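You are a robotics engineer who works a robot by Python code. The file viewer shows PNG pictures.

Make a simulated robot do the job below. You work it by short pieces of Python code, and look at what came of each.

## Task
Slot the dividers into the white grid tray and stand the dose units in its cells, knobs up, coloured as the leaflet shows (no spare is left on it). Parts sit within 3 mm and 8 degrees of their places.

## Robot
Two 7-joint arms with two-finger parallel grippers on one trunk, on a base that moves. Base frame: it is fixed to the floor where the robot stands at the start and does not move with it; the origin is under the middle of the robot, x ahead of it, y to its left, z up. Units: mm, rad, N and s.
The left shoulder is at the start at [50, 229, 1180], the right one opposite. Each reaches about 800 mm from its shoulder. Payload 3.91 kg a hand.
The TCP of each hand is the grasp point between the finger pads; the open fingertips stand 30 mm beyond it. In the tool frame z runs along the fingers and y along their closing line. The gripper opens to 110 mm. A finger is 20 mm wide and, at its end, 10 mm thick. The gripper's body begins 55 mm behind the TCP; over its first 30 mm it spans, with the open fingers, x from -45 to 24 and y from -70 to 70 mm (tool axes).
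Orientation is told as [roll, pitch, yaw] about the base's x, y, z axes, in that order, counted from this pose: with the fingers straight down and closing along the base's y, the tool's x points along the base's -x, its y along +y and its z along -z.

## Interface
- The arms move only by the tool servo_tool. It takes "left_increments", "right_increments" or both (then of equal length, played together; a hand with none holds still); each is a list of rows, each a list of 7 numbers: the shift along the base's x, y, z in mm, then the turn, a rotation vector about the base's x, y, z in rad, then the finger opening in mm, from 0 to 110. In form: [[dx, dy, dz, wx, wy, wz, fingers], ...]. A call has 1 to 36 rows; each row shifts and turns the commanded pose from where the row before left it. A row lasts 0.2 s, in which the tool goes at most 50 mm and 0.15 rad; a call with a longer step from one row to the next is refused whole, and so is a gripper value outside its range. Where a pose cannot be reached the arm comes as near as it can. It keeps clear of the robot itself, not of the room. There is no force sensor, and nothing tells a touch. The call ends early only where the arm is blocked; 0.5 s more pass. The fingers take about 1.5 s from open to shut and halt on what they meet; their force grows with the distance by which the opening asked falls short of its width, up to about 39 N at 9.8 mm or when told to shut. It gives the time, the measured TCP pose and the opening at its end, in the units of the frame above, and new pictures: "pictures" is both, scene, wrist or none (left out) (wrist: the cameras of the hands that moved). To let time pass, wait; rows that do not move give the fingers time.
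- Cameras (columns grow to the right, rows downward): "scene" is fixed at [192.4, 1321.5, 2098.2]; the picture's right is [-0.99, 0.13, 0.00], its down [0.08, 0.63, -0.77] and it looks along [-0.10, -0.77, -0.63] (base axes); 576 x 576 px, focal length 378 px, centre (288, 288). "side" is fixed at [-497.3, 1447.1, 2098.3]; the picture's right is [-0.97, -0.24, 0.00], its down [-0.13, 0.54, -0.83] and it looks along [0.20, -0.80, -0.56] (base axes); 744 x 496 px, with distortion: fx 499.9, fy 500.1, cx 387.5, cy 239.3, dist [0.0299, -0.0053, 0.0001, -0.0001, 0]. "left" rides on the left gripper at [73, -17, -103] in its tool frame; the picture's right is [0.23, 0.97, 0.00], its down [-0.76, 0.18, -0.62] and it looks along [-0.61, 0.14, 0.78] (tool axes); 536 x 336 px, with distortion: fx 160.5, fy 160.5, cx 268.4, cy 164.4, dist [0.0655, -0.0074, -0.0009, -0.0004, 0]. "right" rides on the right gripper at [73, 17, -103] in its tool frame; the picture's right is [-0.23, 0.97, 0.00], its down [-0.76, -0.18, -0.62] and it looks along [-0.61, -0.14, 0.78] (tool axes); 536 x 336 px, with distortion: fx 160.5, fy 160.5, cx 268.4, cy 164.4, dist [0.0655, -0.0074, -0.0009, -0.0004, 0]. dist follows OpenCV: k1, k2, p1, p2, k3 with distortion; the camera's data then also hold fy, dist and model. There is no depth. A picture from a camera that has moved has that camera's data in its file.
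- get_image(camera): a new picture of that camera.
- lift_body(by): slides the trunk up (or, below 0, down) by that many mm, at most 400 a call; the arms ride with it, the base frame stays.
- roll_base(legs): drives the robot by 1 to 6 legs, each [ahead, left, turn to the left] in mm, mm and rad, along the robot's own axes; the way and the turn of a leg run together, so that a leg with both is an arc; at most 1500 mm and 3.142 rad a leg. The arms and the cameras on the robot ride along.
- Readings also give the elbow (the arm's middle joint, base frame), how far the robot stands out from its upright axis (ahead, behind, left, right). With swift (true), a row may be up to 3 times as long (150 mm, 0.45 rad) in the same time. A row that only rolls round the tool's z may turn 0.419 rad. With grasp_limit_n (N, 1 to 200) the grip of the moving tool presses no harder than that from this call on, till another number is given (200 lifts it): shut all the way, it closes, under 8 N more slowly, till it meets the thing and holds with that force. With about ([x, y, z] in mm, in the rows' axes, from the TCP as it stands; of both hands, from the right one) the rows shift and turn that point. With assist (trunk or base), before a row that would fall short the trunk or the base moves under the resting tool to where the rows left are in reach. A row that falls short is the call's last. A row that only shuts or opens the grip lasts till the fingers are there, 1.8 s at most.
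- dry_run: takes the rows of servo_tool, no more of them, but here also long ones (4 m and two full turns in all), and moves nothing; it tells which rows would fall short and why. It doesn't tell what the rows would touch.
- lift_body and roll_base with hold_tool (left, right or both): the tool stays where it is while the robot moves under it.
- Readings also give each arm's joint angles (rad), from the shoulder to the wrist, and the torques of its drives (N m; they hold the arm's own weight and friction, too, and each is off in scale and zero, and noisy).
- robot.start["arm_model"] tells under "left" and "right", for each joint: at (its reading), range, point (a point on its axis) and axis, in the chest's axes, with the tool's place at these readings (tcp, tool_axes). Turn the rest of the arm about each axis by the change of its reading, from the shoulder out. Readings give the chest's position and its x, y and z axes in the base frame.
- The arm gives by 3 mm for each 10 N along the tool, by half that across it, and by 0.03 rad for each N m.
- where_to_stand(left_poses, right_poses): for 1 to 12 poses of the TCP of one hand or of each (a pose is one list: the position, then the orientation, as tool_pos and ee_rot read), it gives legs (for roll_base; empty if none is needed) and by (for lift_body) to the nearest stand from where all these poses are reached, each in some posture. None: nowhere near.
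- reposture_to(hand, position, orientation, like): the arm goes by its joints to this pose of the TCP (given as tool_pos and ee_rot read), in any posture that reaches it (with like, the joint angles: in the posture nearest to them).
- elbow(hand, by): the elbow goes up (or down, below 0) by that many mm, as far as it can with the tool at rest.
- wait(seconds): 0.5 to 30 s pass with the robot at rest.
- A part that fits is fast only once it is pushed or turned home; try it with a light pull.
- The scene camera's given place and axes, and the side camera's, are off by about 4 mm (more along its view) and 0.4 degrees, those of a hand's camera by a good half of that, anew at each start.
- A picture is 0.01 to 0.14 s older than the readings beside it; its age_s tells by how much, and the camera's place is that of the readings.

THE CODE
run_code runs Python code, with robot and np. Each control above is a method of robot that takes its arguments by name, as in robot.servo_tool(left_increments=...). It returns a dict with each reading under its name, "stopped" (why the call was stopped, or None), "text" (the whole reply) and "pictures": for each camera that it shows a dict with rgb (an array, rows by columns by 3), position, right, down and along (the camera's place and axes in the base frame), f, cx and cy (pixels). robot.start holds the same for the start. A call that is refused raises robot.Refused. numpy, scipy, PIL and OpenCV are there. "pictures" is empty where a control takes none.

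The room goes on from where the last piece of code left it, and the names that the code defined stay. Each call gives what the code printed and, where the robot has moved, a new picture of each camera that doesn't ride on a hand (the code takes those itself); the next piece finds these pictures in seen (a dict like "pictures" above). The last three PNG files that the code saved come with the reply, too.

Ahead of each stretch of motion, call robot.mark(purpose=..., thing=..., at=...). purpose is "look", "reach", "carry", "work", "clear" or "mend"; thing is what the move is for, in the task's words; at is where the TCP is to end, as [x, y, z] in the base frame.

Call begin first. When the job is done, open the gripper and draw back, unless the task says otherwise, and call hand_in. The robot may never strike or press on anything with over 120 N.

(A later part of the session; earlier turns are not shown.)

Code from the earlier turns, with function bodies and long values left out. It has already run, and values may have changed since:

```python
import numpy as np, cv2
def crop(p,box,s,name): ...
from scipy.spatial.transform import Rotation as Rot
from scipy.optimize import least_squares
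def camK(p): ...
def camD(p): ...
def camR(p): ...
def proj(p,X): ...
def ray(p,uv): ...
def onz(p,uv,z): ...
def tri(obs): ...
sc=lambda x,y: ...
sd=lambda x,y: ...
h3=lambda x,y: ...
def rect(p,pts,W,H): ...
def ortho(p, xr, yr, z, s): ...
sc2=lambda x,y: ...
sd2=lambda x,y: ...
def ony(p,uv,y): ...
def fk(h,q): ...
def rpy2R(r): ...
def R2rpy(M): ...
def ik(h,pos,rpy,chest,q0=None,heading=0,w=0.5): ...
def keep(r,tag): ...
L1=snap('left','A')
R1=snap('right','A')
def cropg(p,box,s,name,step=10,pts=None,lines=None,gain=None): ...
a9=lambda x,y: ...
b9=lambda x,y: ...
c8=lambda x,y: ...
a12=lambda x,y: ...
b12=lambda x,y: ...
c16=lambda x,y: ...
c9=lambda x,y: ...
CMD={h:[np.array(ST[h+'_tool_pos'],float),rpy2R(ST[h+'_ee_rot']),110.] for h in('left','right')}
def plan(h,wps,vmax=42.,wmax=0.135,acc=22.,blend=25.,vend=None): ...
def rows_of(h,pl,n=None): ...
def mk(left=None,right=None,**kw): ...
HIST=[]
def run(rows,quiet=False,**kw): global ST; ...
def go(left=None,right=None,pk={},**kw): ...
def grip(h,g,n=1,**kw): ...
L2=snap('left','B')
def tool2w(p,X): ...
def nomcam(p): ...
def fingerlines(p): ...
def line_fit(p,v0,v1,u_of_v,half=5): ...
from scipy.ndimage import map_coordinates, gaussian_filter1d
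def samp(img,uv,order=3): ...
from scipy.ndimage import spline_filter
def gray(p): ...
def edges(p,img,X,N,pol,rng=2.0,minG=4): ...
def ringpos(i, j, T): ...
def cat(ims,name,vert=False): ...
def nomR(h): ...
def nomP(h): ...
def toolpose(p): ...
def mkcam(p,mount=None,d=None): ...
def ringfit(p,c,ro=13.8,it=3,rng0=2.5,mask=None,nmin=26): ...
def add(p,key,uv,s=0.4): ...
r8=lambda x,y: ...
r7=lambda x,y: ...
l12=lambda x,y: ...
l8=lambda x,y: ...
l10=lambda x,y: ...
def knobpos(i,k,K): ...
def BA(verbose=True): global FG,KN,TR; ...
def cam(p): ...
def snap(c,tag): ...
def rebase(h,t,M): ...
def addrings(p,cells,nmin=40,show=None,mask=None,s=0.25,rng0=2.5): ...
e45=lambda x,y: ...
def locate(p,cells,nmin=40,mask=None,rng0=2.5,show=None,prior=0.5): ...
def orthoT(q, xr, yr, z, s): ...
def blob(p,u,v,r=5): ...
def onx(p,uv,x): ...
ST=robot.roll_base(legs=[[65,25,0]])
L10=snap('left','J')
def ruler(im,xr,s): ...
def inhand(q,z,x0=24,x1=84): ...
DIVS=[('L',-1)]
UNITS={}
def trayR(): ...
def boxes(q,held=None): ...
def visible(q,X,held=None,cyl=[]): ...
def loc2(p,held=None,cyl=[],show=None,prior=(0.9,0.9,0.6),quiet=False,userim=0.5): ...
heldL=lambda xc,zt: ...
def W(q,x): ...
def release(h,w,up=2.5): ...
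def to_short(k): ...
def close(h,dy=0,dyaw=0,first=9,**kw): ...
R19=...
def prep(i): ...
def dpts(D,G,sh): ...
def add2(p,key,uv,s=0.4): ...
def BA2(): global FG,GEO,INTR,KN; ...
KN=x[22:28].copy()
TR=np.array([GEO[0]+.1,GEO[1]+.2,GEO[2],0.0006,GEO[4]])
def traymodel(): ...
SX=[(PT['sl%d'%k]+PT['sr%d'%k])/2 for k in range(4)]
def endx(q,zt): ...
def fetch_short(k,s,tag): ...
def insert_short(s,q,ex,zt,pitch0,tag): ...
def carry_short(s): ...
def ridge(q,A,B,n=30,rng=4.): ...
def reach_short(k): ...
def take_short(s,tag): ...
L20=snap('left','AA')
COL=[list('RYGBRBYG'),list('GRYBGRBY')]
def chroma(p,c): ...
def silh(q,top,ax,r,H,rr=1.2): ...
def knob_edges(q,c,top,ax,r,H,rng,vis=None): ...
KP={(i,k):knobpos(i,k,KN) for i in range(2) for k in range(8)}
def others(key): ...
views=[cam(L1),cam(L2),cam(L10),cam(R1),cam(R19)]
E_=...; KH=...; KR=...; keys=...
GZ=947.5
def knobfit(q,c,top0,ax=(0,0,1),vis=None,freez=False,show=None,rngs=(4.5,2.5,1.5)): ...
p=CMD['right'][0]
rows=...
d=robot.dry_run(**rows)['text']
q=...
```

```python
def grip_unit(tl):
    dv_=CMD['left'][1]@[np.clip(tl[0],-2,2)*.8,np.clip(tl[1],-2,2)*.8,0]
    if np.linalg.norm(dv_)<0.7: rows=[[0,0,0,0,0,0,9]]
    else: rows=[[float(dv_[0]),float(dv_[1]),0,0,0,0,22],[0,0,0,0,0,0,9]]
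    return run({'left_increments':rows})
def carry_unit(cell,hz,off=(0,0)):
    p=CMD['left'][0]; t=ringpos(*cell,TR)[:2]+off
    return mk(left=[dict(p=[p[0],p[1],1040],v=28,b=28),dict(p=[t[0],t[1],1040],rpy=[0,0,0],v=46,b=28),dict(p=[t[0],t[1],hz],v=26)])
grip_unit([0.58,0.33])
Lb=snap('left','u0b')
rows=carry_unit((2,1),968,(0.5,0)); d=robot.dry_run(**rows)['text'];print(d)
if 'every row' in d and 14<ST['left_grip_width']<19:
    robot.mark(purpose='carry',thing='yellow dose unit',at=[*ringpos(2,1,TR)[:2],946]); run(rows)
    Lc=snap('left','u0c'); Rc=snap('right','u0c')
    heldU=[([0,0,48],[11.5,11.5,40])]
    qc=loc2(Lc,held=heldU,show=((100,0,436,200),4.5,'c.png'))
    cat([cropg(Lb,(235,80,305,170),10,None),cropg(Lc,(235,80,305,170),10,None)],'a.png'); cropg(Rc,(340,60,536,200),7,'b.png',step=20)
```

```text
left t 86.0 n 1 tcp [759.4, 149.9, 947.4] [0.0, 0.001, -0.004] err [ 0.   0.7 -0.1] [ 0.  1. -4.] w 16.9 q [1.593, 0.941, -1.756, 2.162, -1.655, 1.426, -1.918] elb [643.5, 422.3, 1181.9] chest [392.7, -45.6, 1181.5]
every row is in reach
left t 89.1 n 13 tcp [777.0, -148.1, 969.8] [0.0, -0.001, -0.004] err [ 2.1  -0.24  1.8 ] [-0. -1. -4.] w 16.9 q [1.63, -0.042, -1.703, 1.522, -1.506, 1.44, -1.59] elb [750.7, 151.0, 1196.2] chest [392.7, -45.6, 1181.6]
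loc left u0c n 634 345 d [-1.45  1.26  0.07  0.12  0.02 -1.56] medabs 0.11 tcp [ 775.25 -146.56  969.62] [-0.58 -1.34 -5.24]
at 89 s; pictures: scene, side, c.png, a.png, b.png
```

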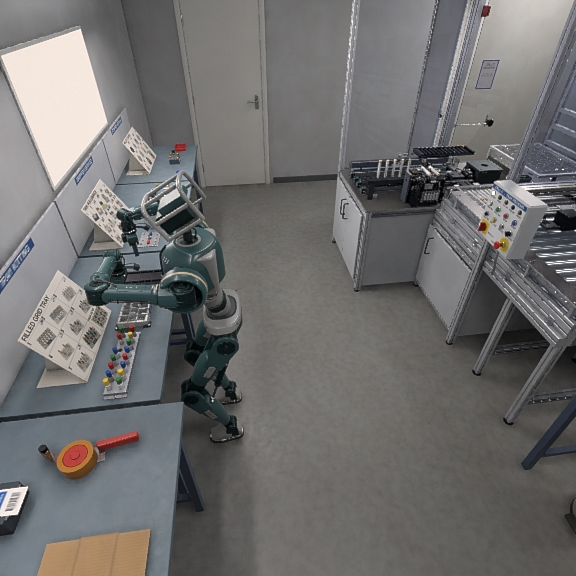

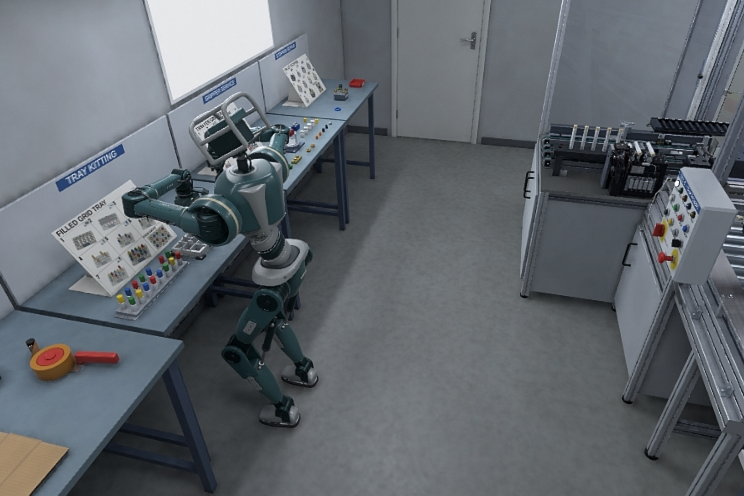

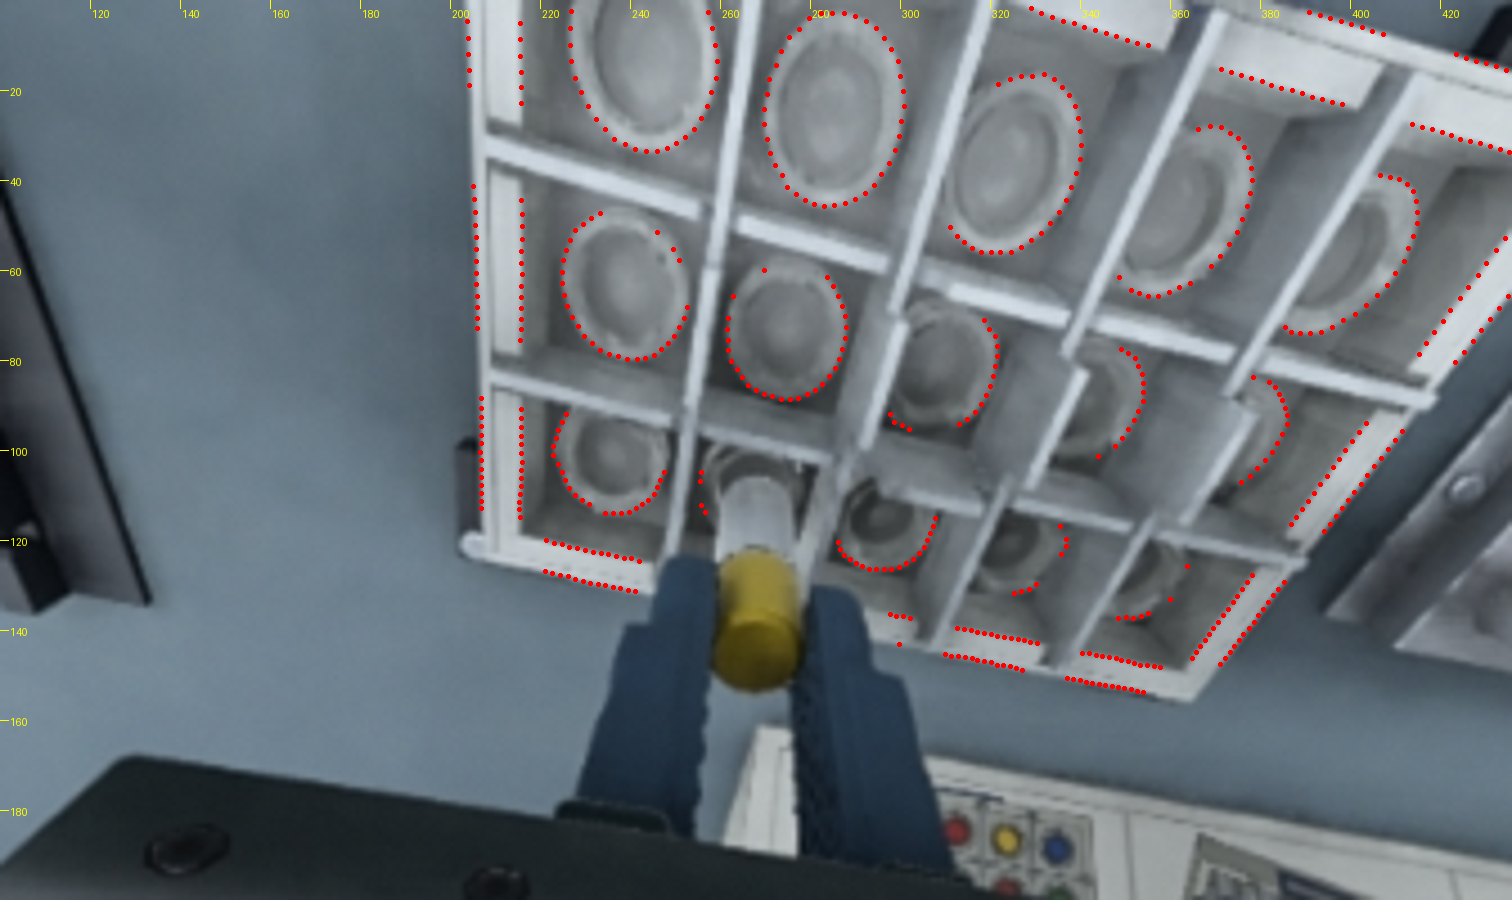

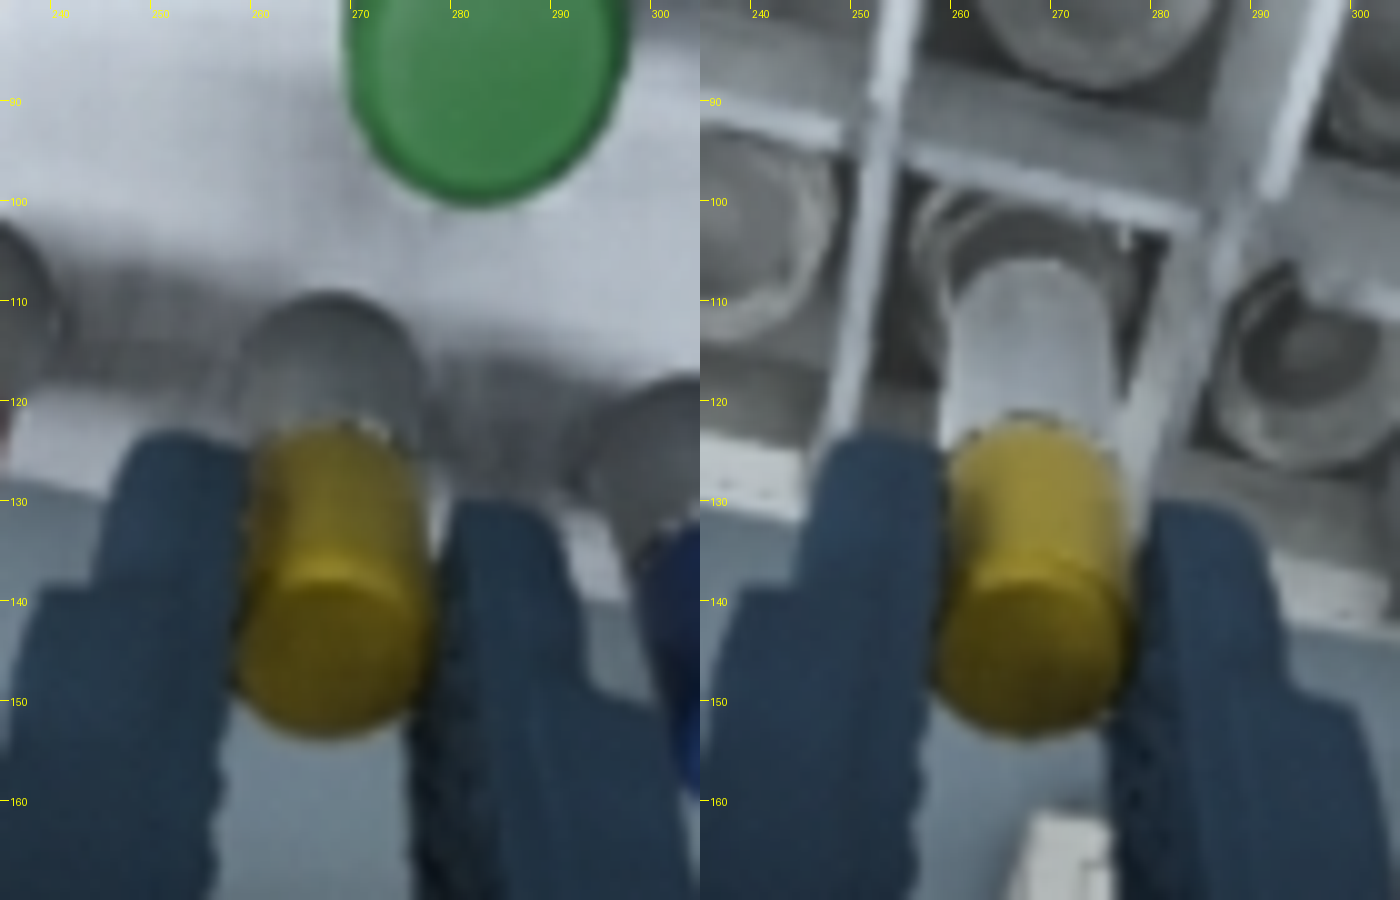

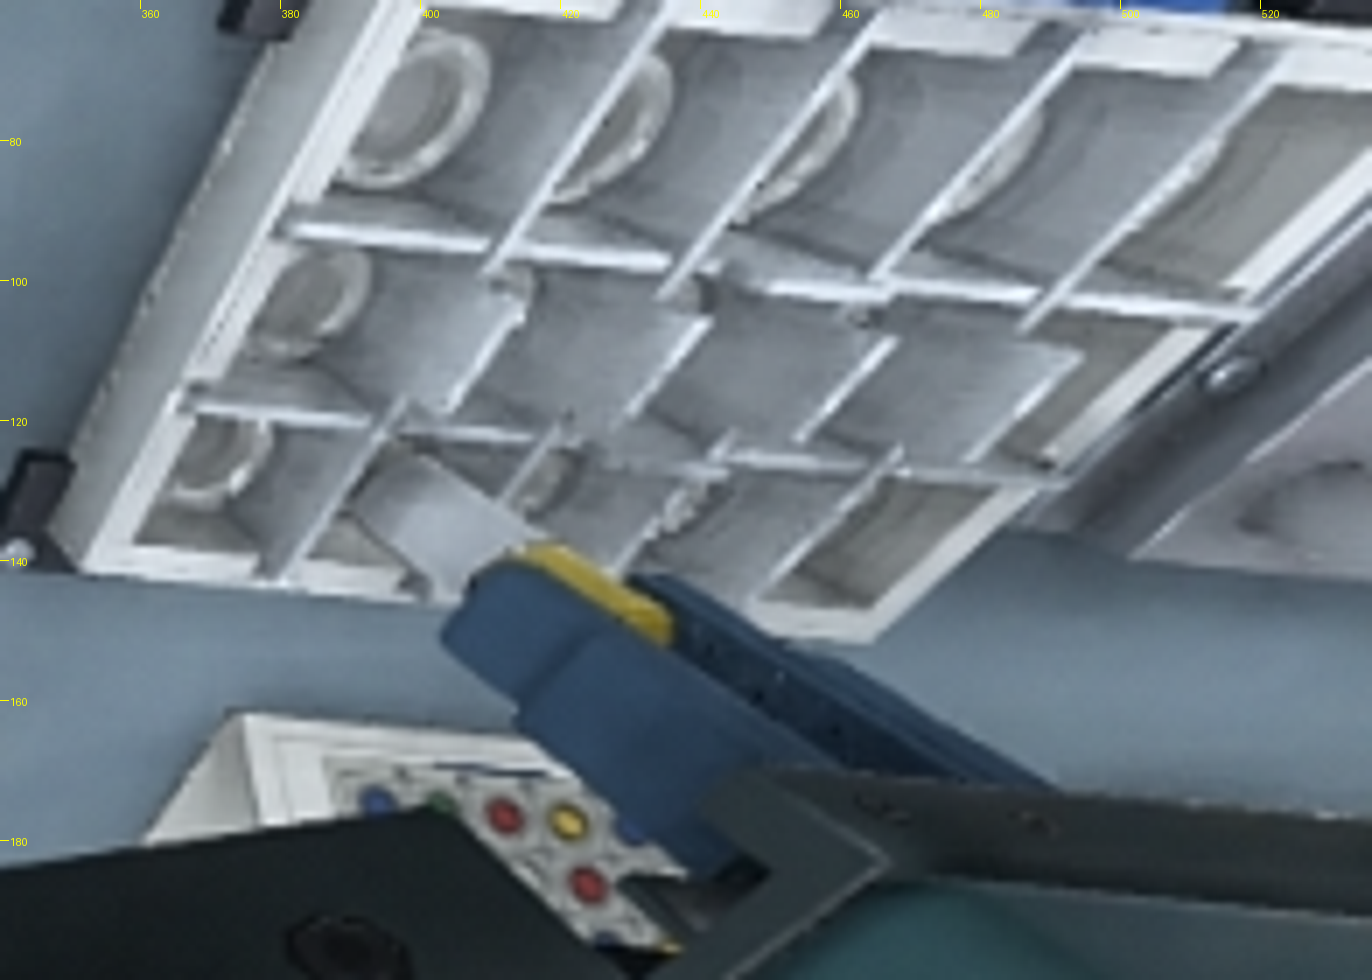

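```python
def ontoolx(q,uv,x):
    o=(q['position']-q['tcp'])@q['M']; d=ray(q,uv)@q['M']; t=(x-o[0])/d[:,0]; return o+d*t[:,None]
def inhand_unit(q,c,tl0,show=None):
    ax=-q['M'][:,2]; top=W(q,tl0)
    for rng in (3,1.5):
        a,n,ok,K=knob_edges(q,c,top,ax,KR,KH,rng); X,N,_=silh(q,top,ax,KR,KH); ok&=(K>0)&(np.abs(N@q['M'][:,1])<0.75)
        if ok.sum()<6: return None
        r=least_squares(lambda x:np.r_[(((proj(q,silh(q,W(q,x),ax,KR,KH)[0])-a)*n).sum(1))[ok]/.5,(x[2]-tl0[2])/.25,(x[1]-0.1)/.3],(top-q['tcp'])@q['M'],loss='soft_l1'); top=W(q,r.x)
    if show is not None: show.append(a[ok])
    return r.x
tl=inhand_unit(qc,'Y',[.58,0,13.2]); print(tl,inhand_unit(cam(Lb),'Y',[.58,0,13.2]))
print('bottom near edge',ontoolx(qc,[(268,105.8)],tl[0]+9.5),'hole edge',ontoolx(cam(Lb),[(268,109.2)],tl[0]+10.0))
# body width
for zt in (45,55,65):
    X=np.array([W(qc,[tl[0]+s*2.2,s*9.3,zt]) for s in(-1,1)]); N=np.array([qc['M']@[.23*s,.97*s,0] for s in(-1,1)]); a,_,g,ok=edges(qc,qc['g'],X,N,-1,rng=2); print(zt,a.ravel(),proj(qc,X).ravel(),g)
ls=[proj(qc,[W(qc,[tl[0]+9.5*np.cos(t),9.5*np.sin(t),z]) for t in np.linspace(0,2*np.pi,30)]) for z in (78,)]
ls+=[proj(qc,ringpos(2,1,TR)+[[r_*np.cos(t),r_*np.sin(t),dz] for t in np.linspace(0,2*np.pi,30)]) for r_,dz in((13.7,0),(10,-1.5))]
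qrr=loc2(Rc); zb=78
l2=[proj(qrr,[W(qc,[tl[0]+9.5*np.cos(t),9.5*np.sin(t),z]) for t in np.linspace(0,2*np.pi,30)]) for z in (39,78)]
cat([cropg(qc,(245,90,295,135),16,None,lines=ls),cropg(qrr,(380,110,430,155),16,None,lines=l2)],'a.png')
print('unit bottom',W(qc,[tl[0],0,78]),'ring',ringpos(2,1,TR))
```

```text
[ 0.83  0.17 13.2 ] [ 0.77  0.15 13.23]
bottom near edge [[10.33 -2.19 80.16]] hole edge [[10.83 -2.27 68.42]]
45 [260.04 128.42 279.64 128.39] [258.14 128.42 277.64 128.39] [26.88 21.25]
55 [258.82 124.01 278.62 123.97] [258.62 124.01 277.22 123.98] [74.74  2.81]
65 [258.96 119.98 276.44 119.95] [259.06 119.98 276.84 119.95] [69.77 21.13]
loc right u0c n 504 152 d [-0.08  0.7  -0.13  0.02  0.01 -0.18] medabs 0.15 tcp [ 743.12 -372.94 1048.69] [ -1.89  -1.33 352.  ]
unit bottom [ 774.53 -146.61  891.62] ring [ 774.4  -147.86  875.36]
at 89 s; pictures: a.png
```

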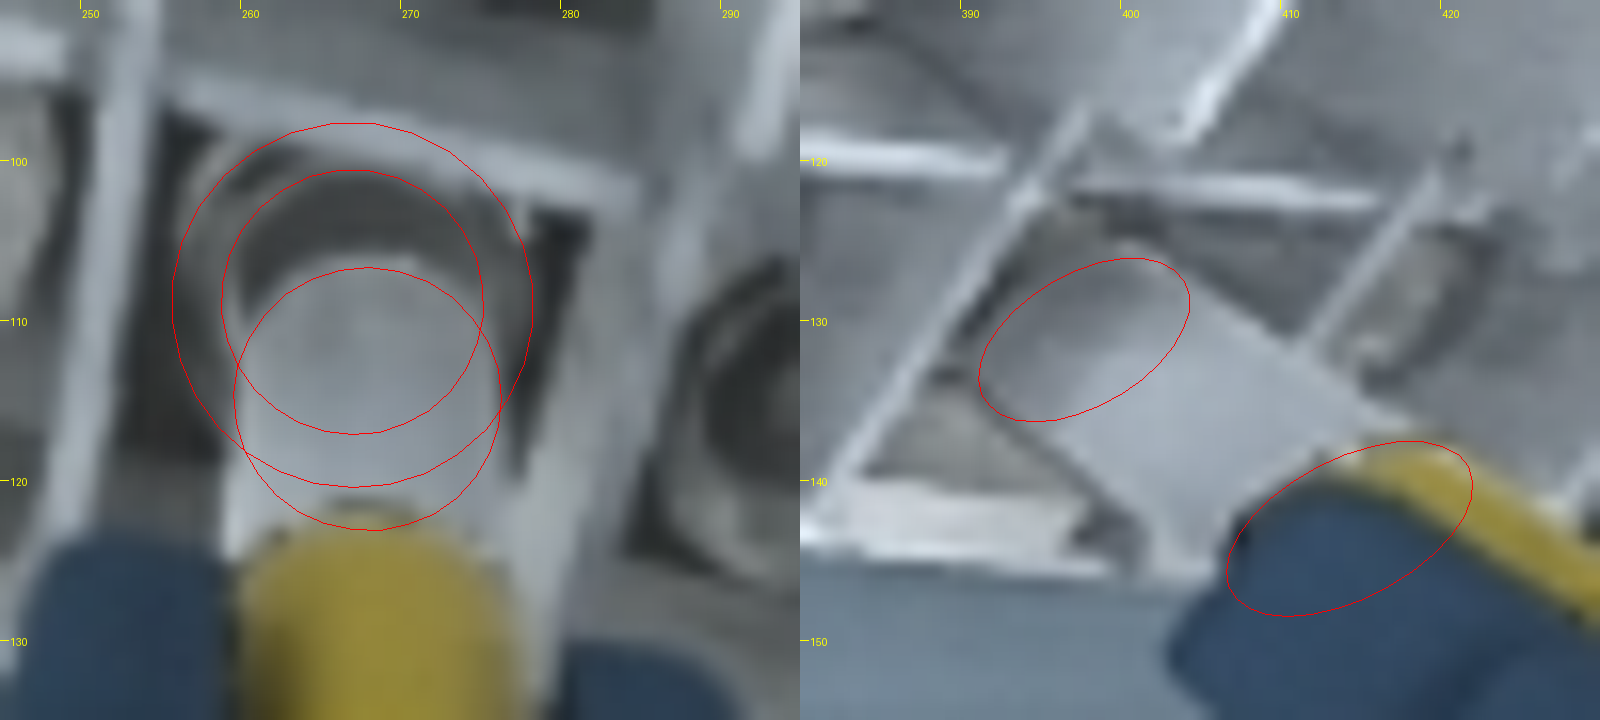

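```python
UL=68.3
def lower_unit(q,tl,cell,floor=864.3,press=1.5):
    b=W(q,[tl[0],0.1,tl[2]+UL]); t=ringpos(*cell,TR); dx,dy=t[:2]-b[:2]; dz=floor-press-b[2]; h=b[2]-877.
    print('bottom',b,'corr',np.array([dx,dy,dz]))
    rest=dz+h
    rows=[[dx*.7,dy*.7,-h*.5,0,0,0,9],[dx*.3,dy*.3,-h*.5,0,0,0,9],[0,0,rest*.3,0,0,0,9],[0,0,rest*.42,0,0,0,9],[0,0,rest*.28,0,0,0,9]]
    run({'left_increments':[[float(v) for v in r] for r in rows]})
robot.mark(purpose='carry',thing='yellow dose unit',at=[*ringpos(2,1,TR)[:2],946])
lower_unit(qc,tl,(2,1))
Ld=snap('left','u0d'); Rd=snap('right','u0d'); qd=loc2(Ld,held=heldU); t2=inhand_unit(qd,'Y',tl); print(t2,'top',W(qd,t2),'bottom',W(qd,t2+[0,0,UL]),ST['left_joint torques'])
cropg(Ld,(180,60,356,200),8,'a.png'); cropg(Rd,(340,60,536,200),7,'b.png',step=20)
```

```text
bottom [ 774.53 -146.51  888.12] corr [ -0.13  -1.35 -25.32]
left t 90.4 n 5 tcp [775.9, -147.9, 946.6] [-0.001, -0.002, -0.003] err [1.13 1.32 3.92] [-1. -2. -3.] w 16.9 q [1.592, -0.052, -1.737, 1.504, -1.541, 1.407, -1.59] elb [751.6, 147.4, 1185.2] chest [391.3, -44.9, 1181.5]
loc left u0d n 564 307 d [-0.93  0.79 -0.03  0.15  0.08 -2.  ] medabs 0.12 tcp [ 775.5  -147.68  946.67] [ 0.09 -2.87 -5.11]
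[ 0.76  0.26 13.22] top [ 774.78 -147.41  933.45] bottom [ 774.98 -147.41  865.15] [10.04, -0.43, 4.23, 0.45, -0.04, -0.22, 0.07]
at 90 s; pictures: scene, side, a.png, b.png
```

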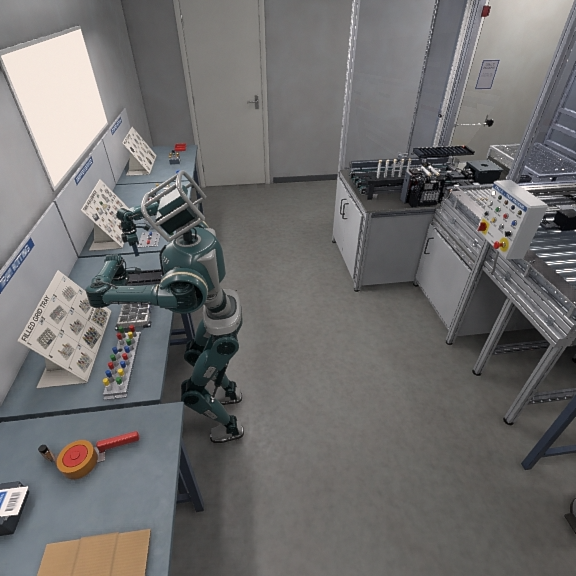

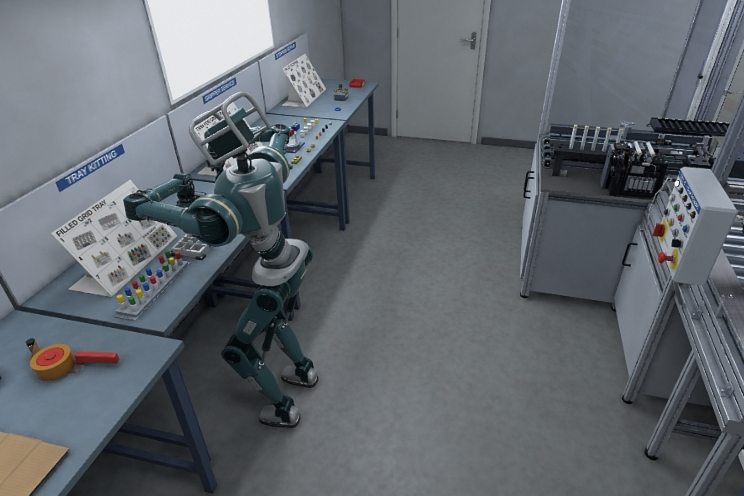

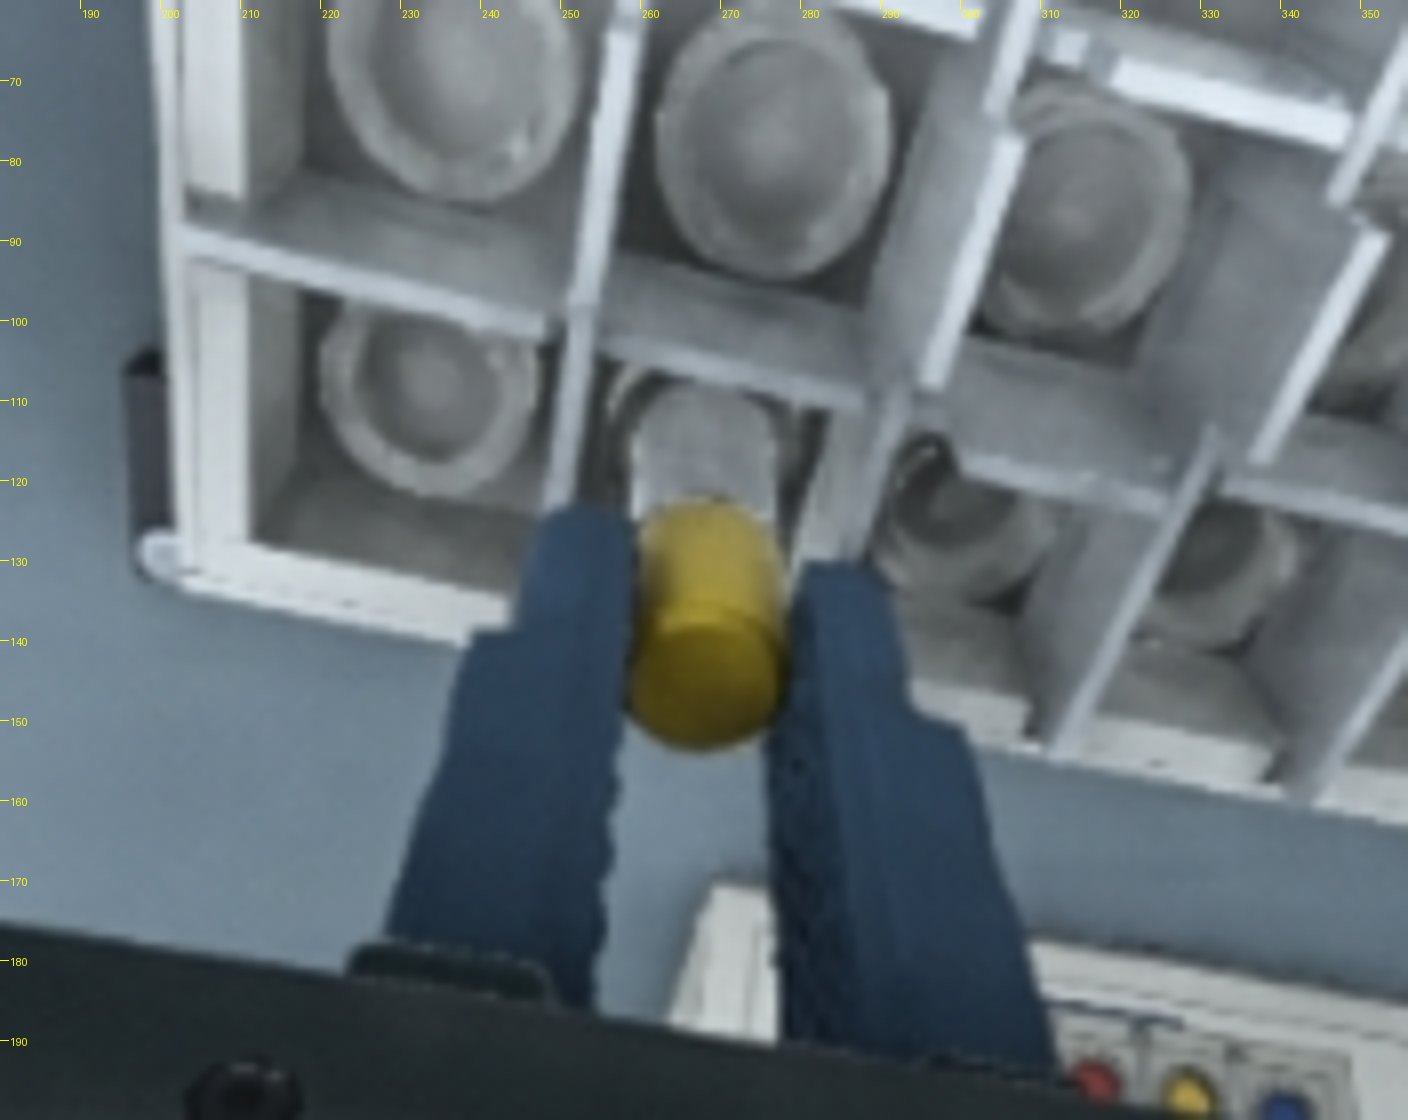

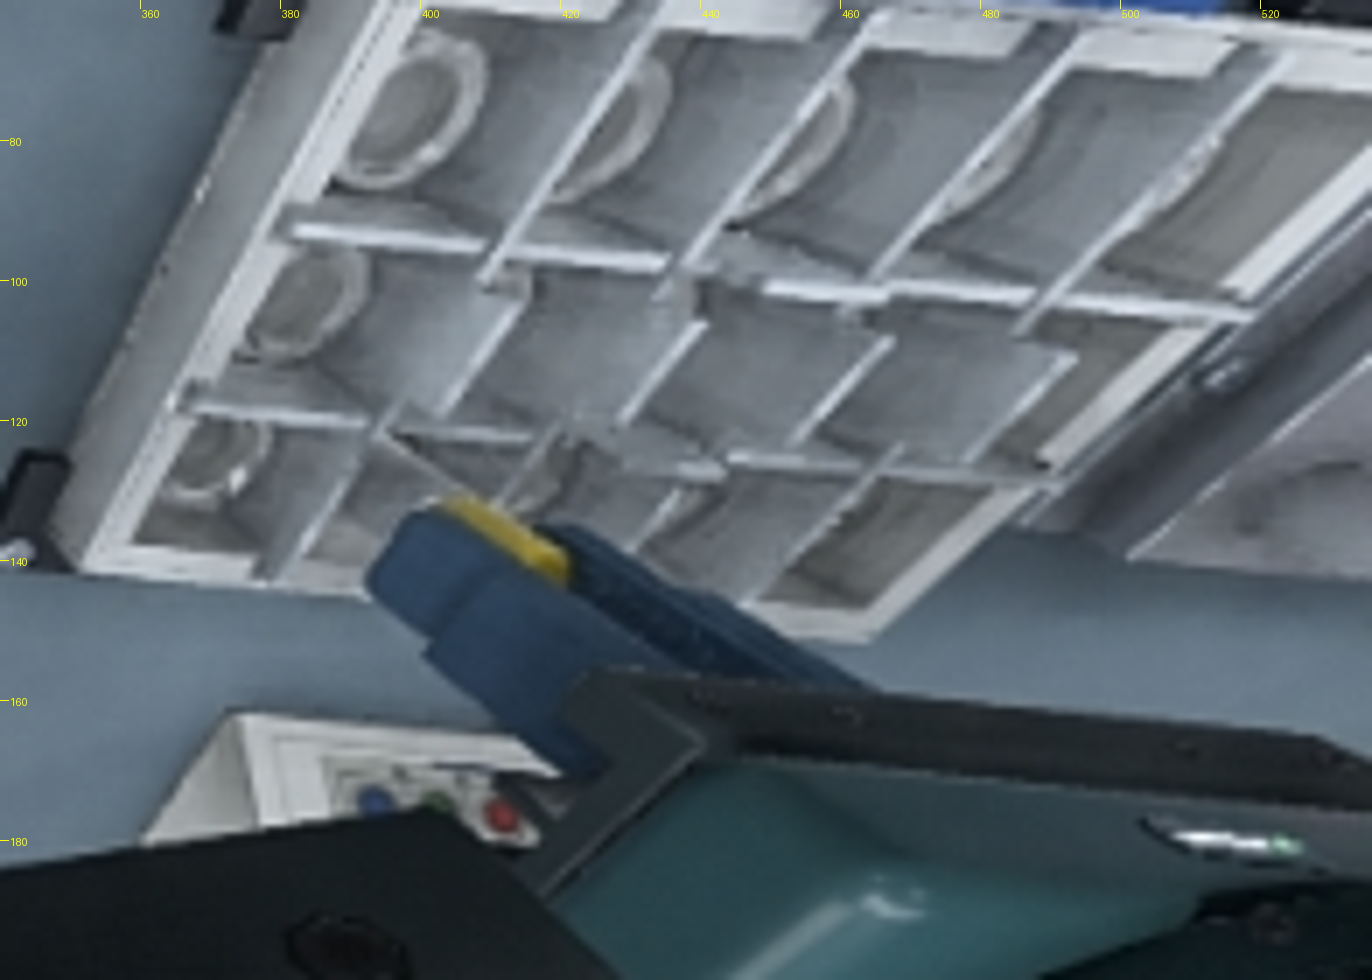

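```python
UNITS[(2,1)]='Y'; del KP[1,2]
NAME={'Y':'yellow','B':'blue','G':'green','R':'red'}
PATT={(2,4):'Y',(2,3):'B',(2,2):'G',(2,1):'Y',(2,0):'R',(1,4):'G',(1,3):'R',(1,1):'B',(1,0):'Y',(0,4):'B',(0,3):'Y',(0,2):'R',(0,1):'G',(0,0):'B'}
CUR={}; LAST=['Y']
def lower_unit(q,tl,cell,press=1.3):
    b=W(q,[tl[0],0.15,tl[2]+69]); t=ringpos(*cell,TR); dx,dy=t[:2]-b[:2]; dz=933.4-press-W(q,tl)[2]; h=b[2]-877.; rest=dz+h
    print('bottom',b,'corr',np.array([dx,dy,dz]))
    if np.hypot(dx,dy)>4.5 or h<0: return False
    if np.hypot(dx,dy)>1.2: rows=[[dx*.75,dy*.75,-h*.4,0,0,0,9],[dx*.25,dy*.25,-h*.6,0,0,0,9]]
    else: rows=[[dx,dy,-h*.8,0,0,0,9]]; rest-=h*.2
    rows+=[[0,0,rest*f,0,0,0,9] for f in(.3,.42,.28)]
    run({'left_increments':[[float(v) for v in r] for r in rows]},quiet=True); return True
def u_reach(key):
    c=COL[key[0]][key[1]]; p=CMD['left'][0]; t=KP[key]
    rows=mk(left=[dict(p=[p[0],p[1],994],g=26,v=28,b=22),dict(p=[t[0],t[1],994],g=29,v=46,b=22),dict(p=[t[0],t[1],GZ],g=28,v=22)]); d=robot.dry_run(**rows)['text']
    if 'every row' not in d: print(d); return False
    robot.mark(purpose='clear',thing=NAME[LAST[0]]+' dose unit',at=[p[0],p[1],990]); run({'left_increments':[[0,0,0,0,0,0,25.]]},quiet=True)
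    if ST['left_grip_width']<22: print('not open',ST['left_grip_width']); return False
    robot.mark(purpose='reach',thing=NAME[c]+' dose unit',at=[t[0],t[1],GZ]); run(rows,quiet=True); return not ST['stopped']
def u_take(key,cell):
    c=COL[key[0]][key[1]]; assert PATT[cell]==c and cell not in UNITS
    La=snap('left','a'); q=cam(La); top,n,e=knobfit(q,c,KP[key],vis=lambda X:visible(q,X,cyl=others(key))); CUR['a']=La
    if top is None: print('no knob'); return False
    tl=(top-q['tcp'])@q['M']; tl[2]=0.5*(tl[2]+13.0); print(c,key,'->',cell,'knob in tool',tl,n,round(e,2),'err',HIST[-1][3],HIST[-1][4]*1e3)
    if np.abs(tl[:2]).max()>3.2 or n<25: return False
    dv_=CMD['left'][1]@[np.clip(tl[0]-.4,-2,2)*.7,np.clip(tl[1]-.15,-2,2)*.8,0]
    run({'left_increments':[[0,0,0,0,0,0,9]] if np.linalg.norm(dv_)<0.8 else [[float(dv_[0]),float(dv_[1]),0,0,0,0,22],[0,0,0,0,0,0,9]]},quiet=True)
    if not 15<ST['left_grip_width']<18.5: print('width',ST['left_grip_width']); return False
    Lb=snap('left','b'); t1=inhand_unit(cam(Lb),c,[0.6,0,tl[2]]); t1=tl if t1 is None else t1
    rows=carry_unit(cell,963.5,(t1[0]-.3,-0.6)); d=robot.dry_run(**rows)['text']
    if 'every row' not in d: print(d); return False
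    robot.mark(purpose='carry',thing=NAME[c]+' dose unit',at=[*ringpos(*cell,TR)[:2],946]); run(rows,quiet=True); del KP[key]; LAST[0]=c; CUR['t1']=t1
    return not ST['stopped']
def u_set(cell):
    c=PATT[cell]; t1=CUR['t1']; Lc=snap('left','c'); CUR['c']=Lc; qc=loc2(Lc,held=heldU,cyl=others(None)); tl=inhand_unit(qc,c,t1); print('inhand',t1,tl,'w',ST['left_grip_width'])
    if tl is None or np.abs(tl-t1).max()>1 or len(qc['res'][0])<120: return False
    if not lower_unit(qc,tl,cell): return False
    Ld=snap('left','d'); CUR['d']=Ld; qd=loc2(Ld,held=heldU,cyl=others(None),quiet=True); t2=inhand_unit(qd,c,tl)
    if t2 is None: return False
    top=W(qd,t2); e=top-ringpos(*cell,TR); print('set: top',top,'off',e[:2],'inhand',t2,'err',HIST[-1][3],HIST[-1][4]*1e3,'t',ST['time_s'])
    ok=abs(top[2]-933.4)<1.6 and np.abs(t2-tl).max()<0.7 and np.hypot(*e[:2])<2.2
    if ok: UNITS[cell]=c
    return ok
def unit(key,cell):
    ok=u_reach(key) and u_take(key,cell) and u_set(cell); print('OK' if ok else 'PAUSED',cell); return ok
def showu():
    cat([cropg(CUR[k],(200,50,340,190),4.4,None,step=20) for k in 'acd' if k in CUR],'a.png'); Rr=snap('right','chk'); cropg(Rr,(340,40,536,200),7,'b.png',step=20)
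unit((0,1),(2,4)); showu()
```

```text
Y (0, 1) -> (2, 4) knob in tool [ 1.09 -0.55 13.45] 54 0.3 err [1.4  0.45 0.5 ] [ 3.01 -5.99  4.01]
loc left c n 450 262 d [ 0.19  0.72  0.6  -0.05 -0.01 -1.72] medabs 0.11 tcp [776.68 -35.29 963.6 ] [ 0.29 -0.14  0.03]
inhand [ 1.33 -0.09 13.4 ] [ 1.45  0.1  13.34] w 17.0
bottom [775.24 -35.12 881.26] corr [ -0.91   0.86 -18.16]
set: top [774.36 -33.31 933.55] off [0.02 0.96] inhand [ 1.54  0.1  13.34] err [0.35 0.81 0.96] [ 0. -1.  1.] t 98.3
OK (2, 4)
at 98 s; pictures: scene, side, a.png, b.png
```

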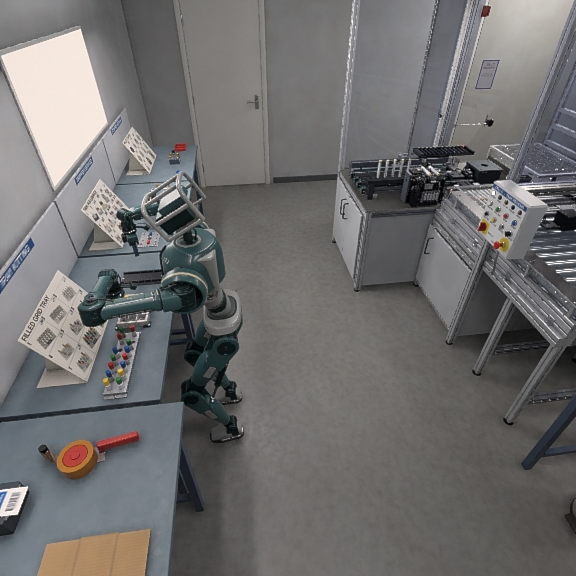

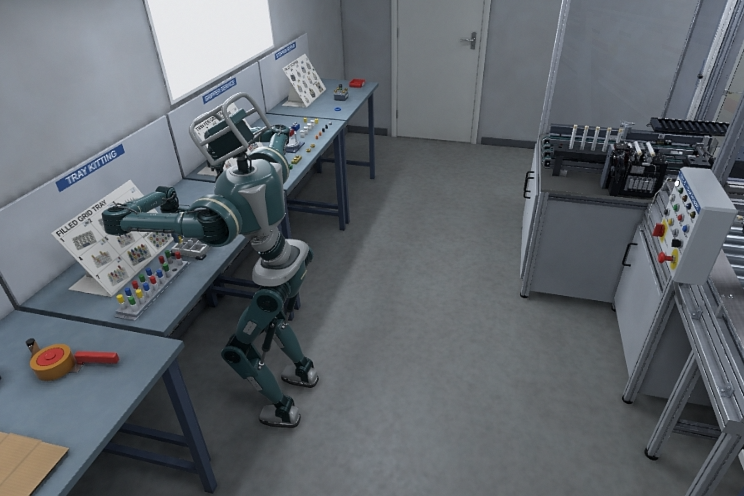

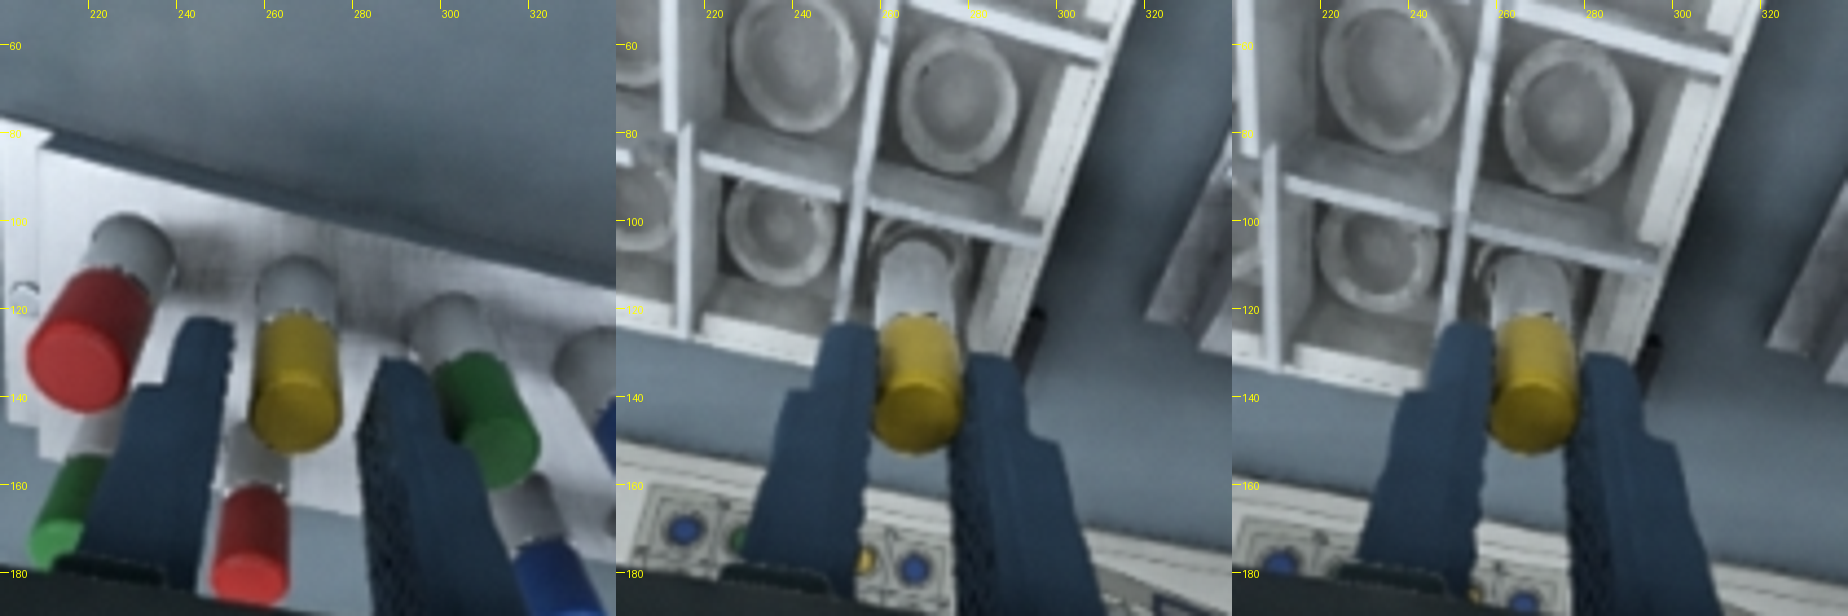

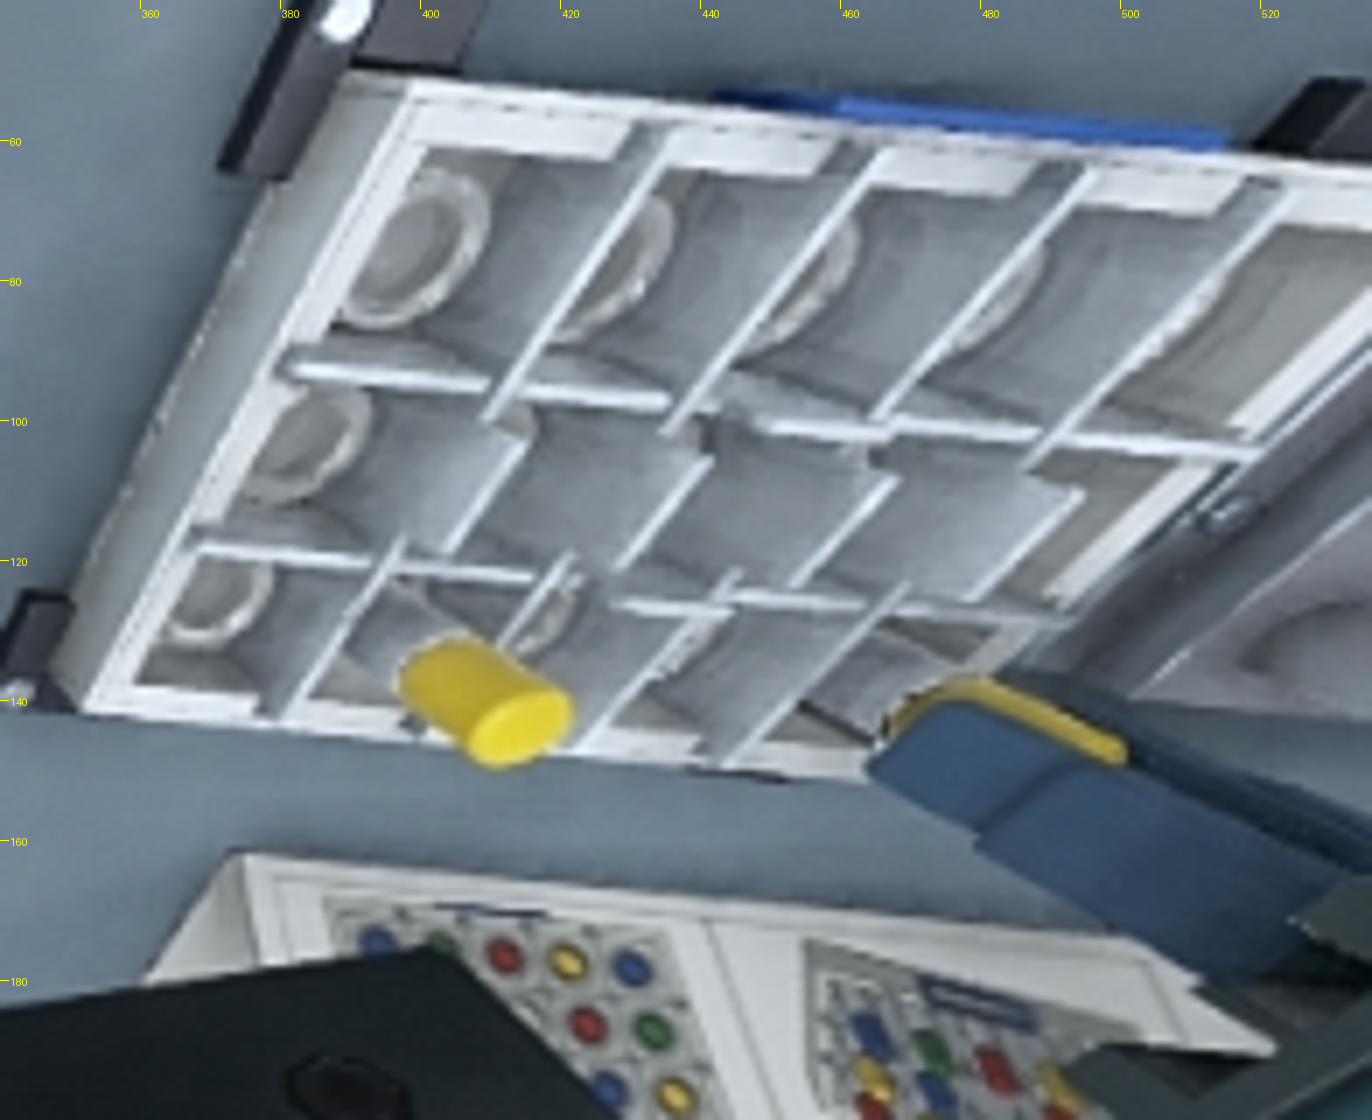

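```python
unit((0,6),(1,0)) and unit((1,7),(0,3)); showu()
```

```text
Y (0, 6) -> (1, 0) knob in tool [ 0.18 -1.03 12.8 ] 54 0.19 err [ 2.   1.8 -1. ] [ 1. -3. -1.]
loc left c n 456 157 d [-0.18  0.26  0.62  0.11  0.08 -3.75] medabs 0.14 tcp [ 735.67 -185.72  963.28] [ 0.7  -2.71 -4.15]
inhand [ 0.1   0.14 12.82] [-0.01  0.02 12.82] w 17.4
bottom [ 735.91 -185.52  881.46] corr [  0.65  -0.23 -18.36]
set: top [ 736.22 -185.55  933.8 ] off [-0.34  0.2 ] inhand [-0.05 -0.11 12.85] err [0.5  1.18 1.76] [-0. -3. -1.] t 108.7
OK (1, 0)
Y (1, 7) -> (0, 3) knob in tool [ 0.31  0.64 12.94] 54 0.1 err [-0.3  -0.37 -0.8 ] [-2.  1. -1.]
loc left c n 358 151 d [ 0.57  0.64 -0.74  0.1   0.14 -4.34] medabs 0.12 tcp [699.83 -73.   963.59] [-1.48 -1.   -4.4 ]
inhand [ 0.41  0.12 12.96] [ 0.22  0.18 12.92] w 17.3
bottom [699.69 -72.97 881.67] corr [ -1.07   0.79 -18.57]
set: top [698.44 -72.01 933.34] off [-0.18  0.16] inhand [ 0.34  0.07 12.91] err [1.14 1.59 0.77] [-2.  1. -1.] t 118.5
OK (0, 3)
at 119 s; pictures: scene, side, a.png, b.png
```

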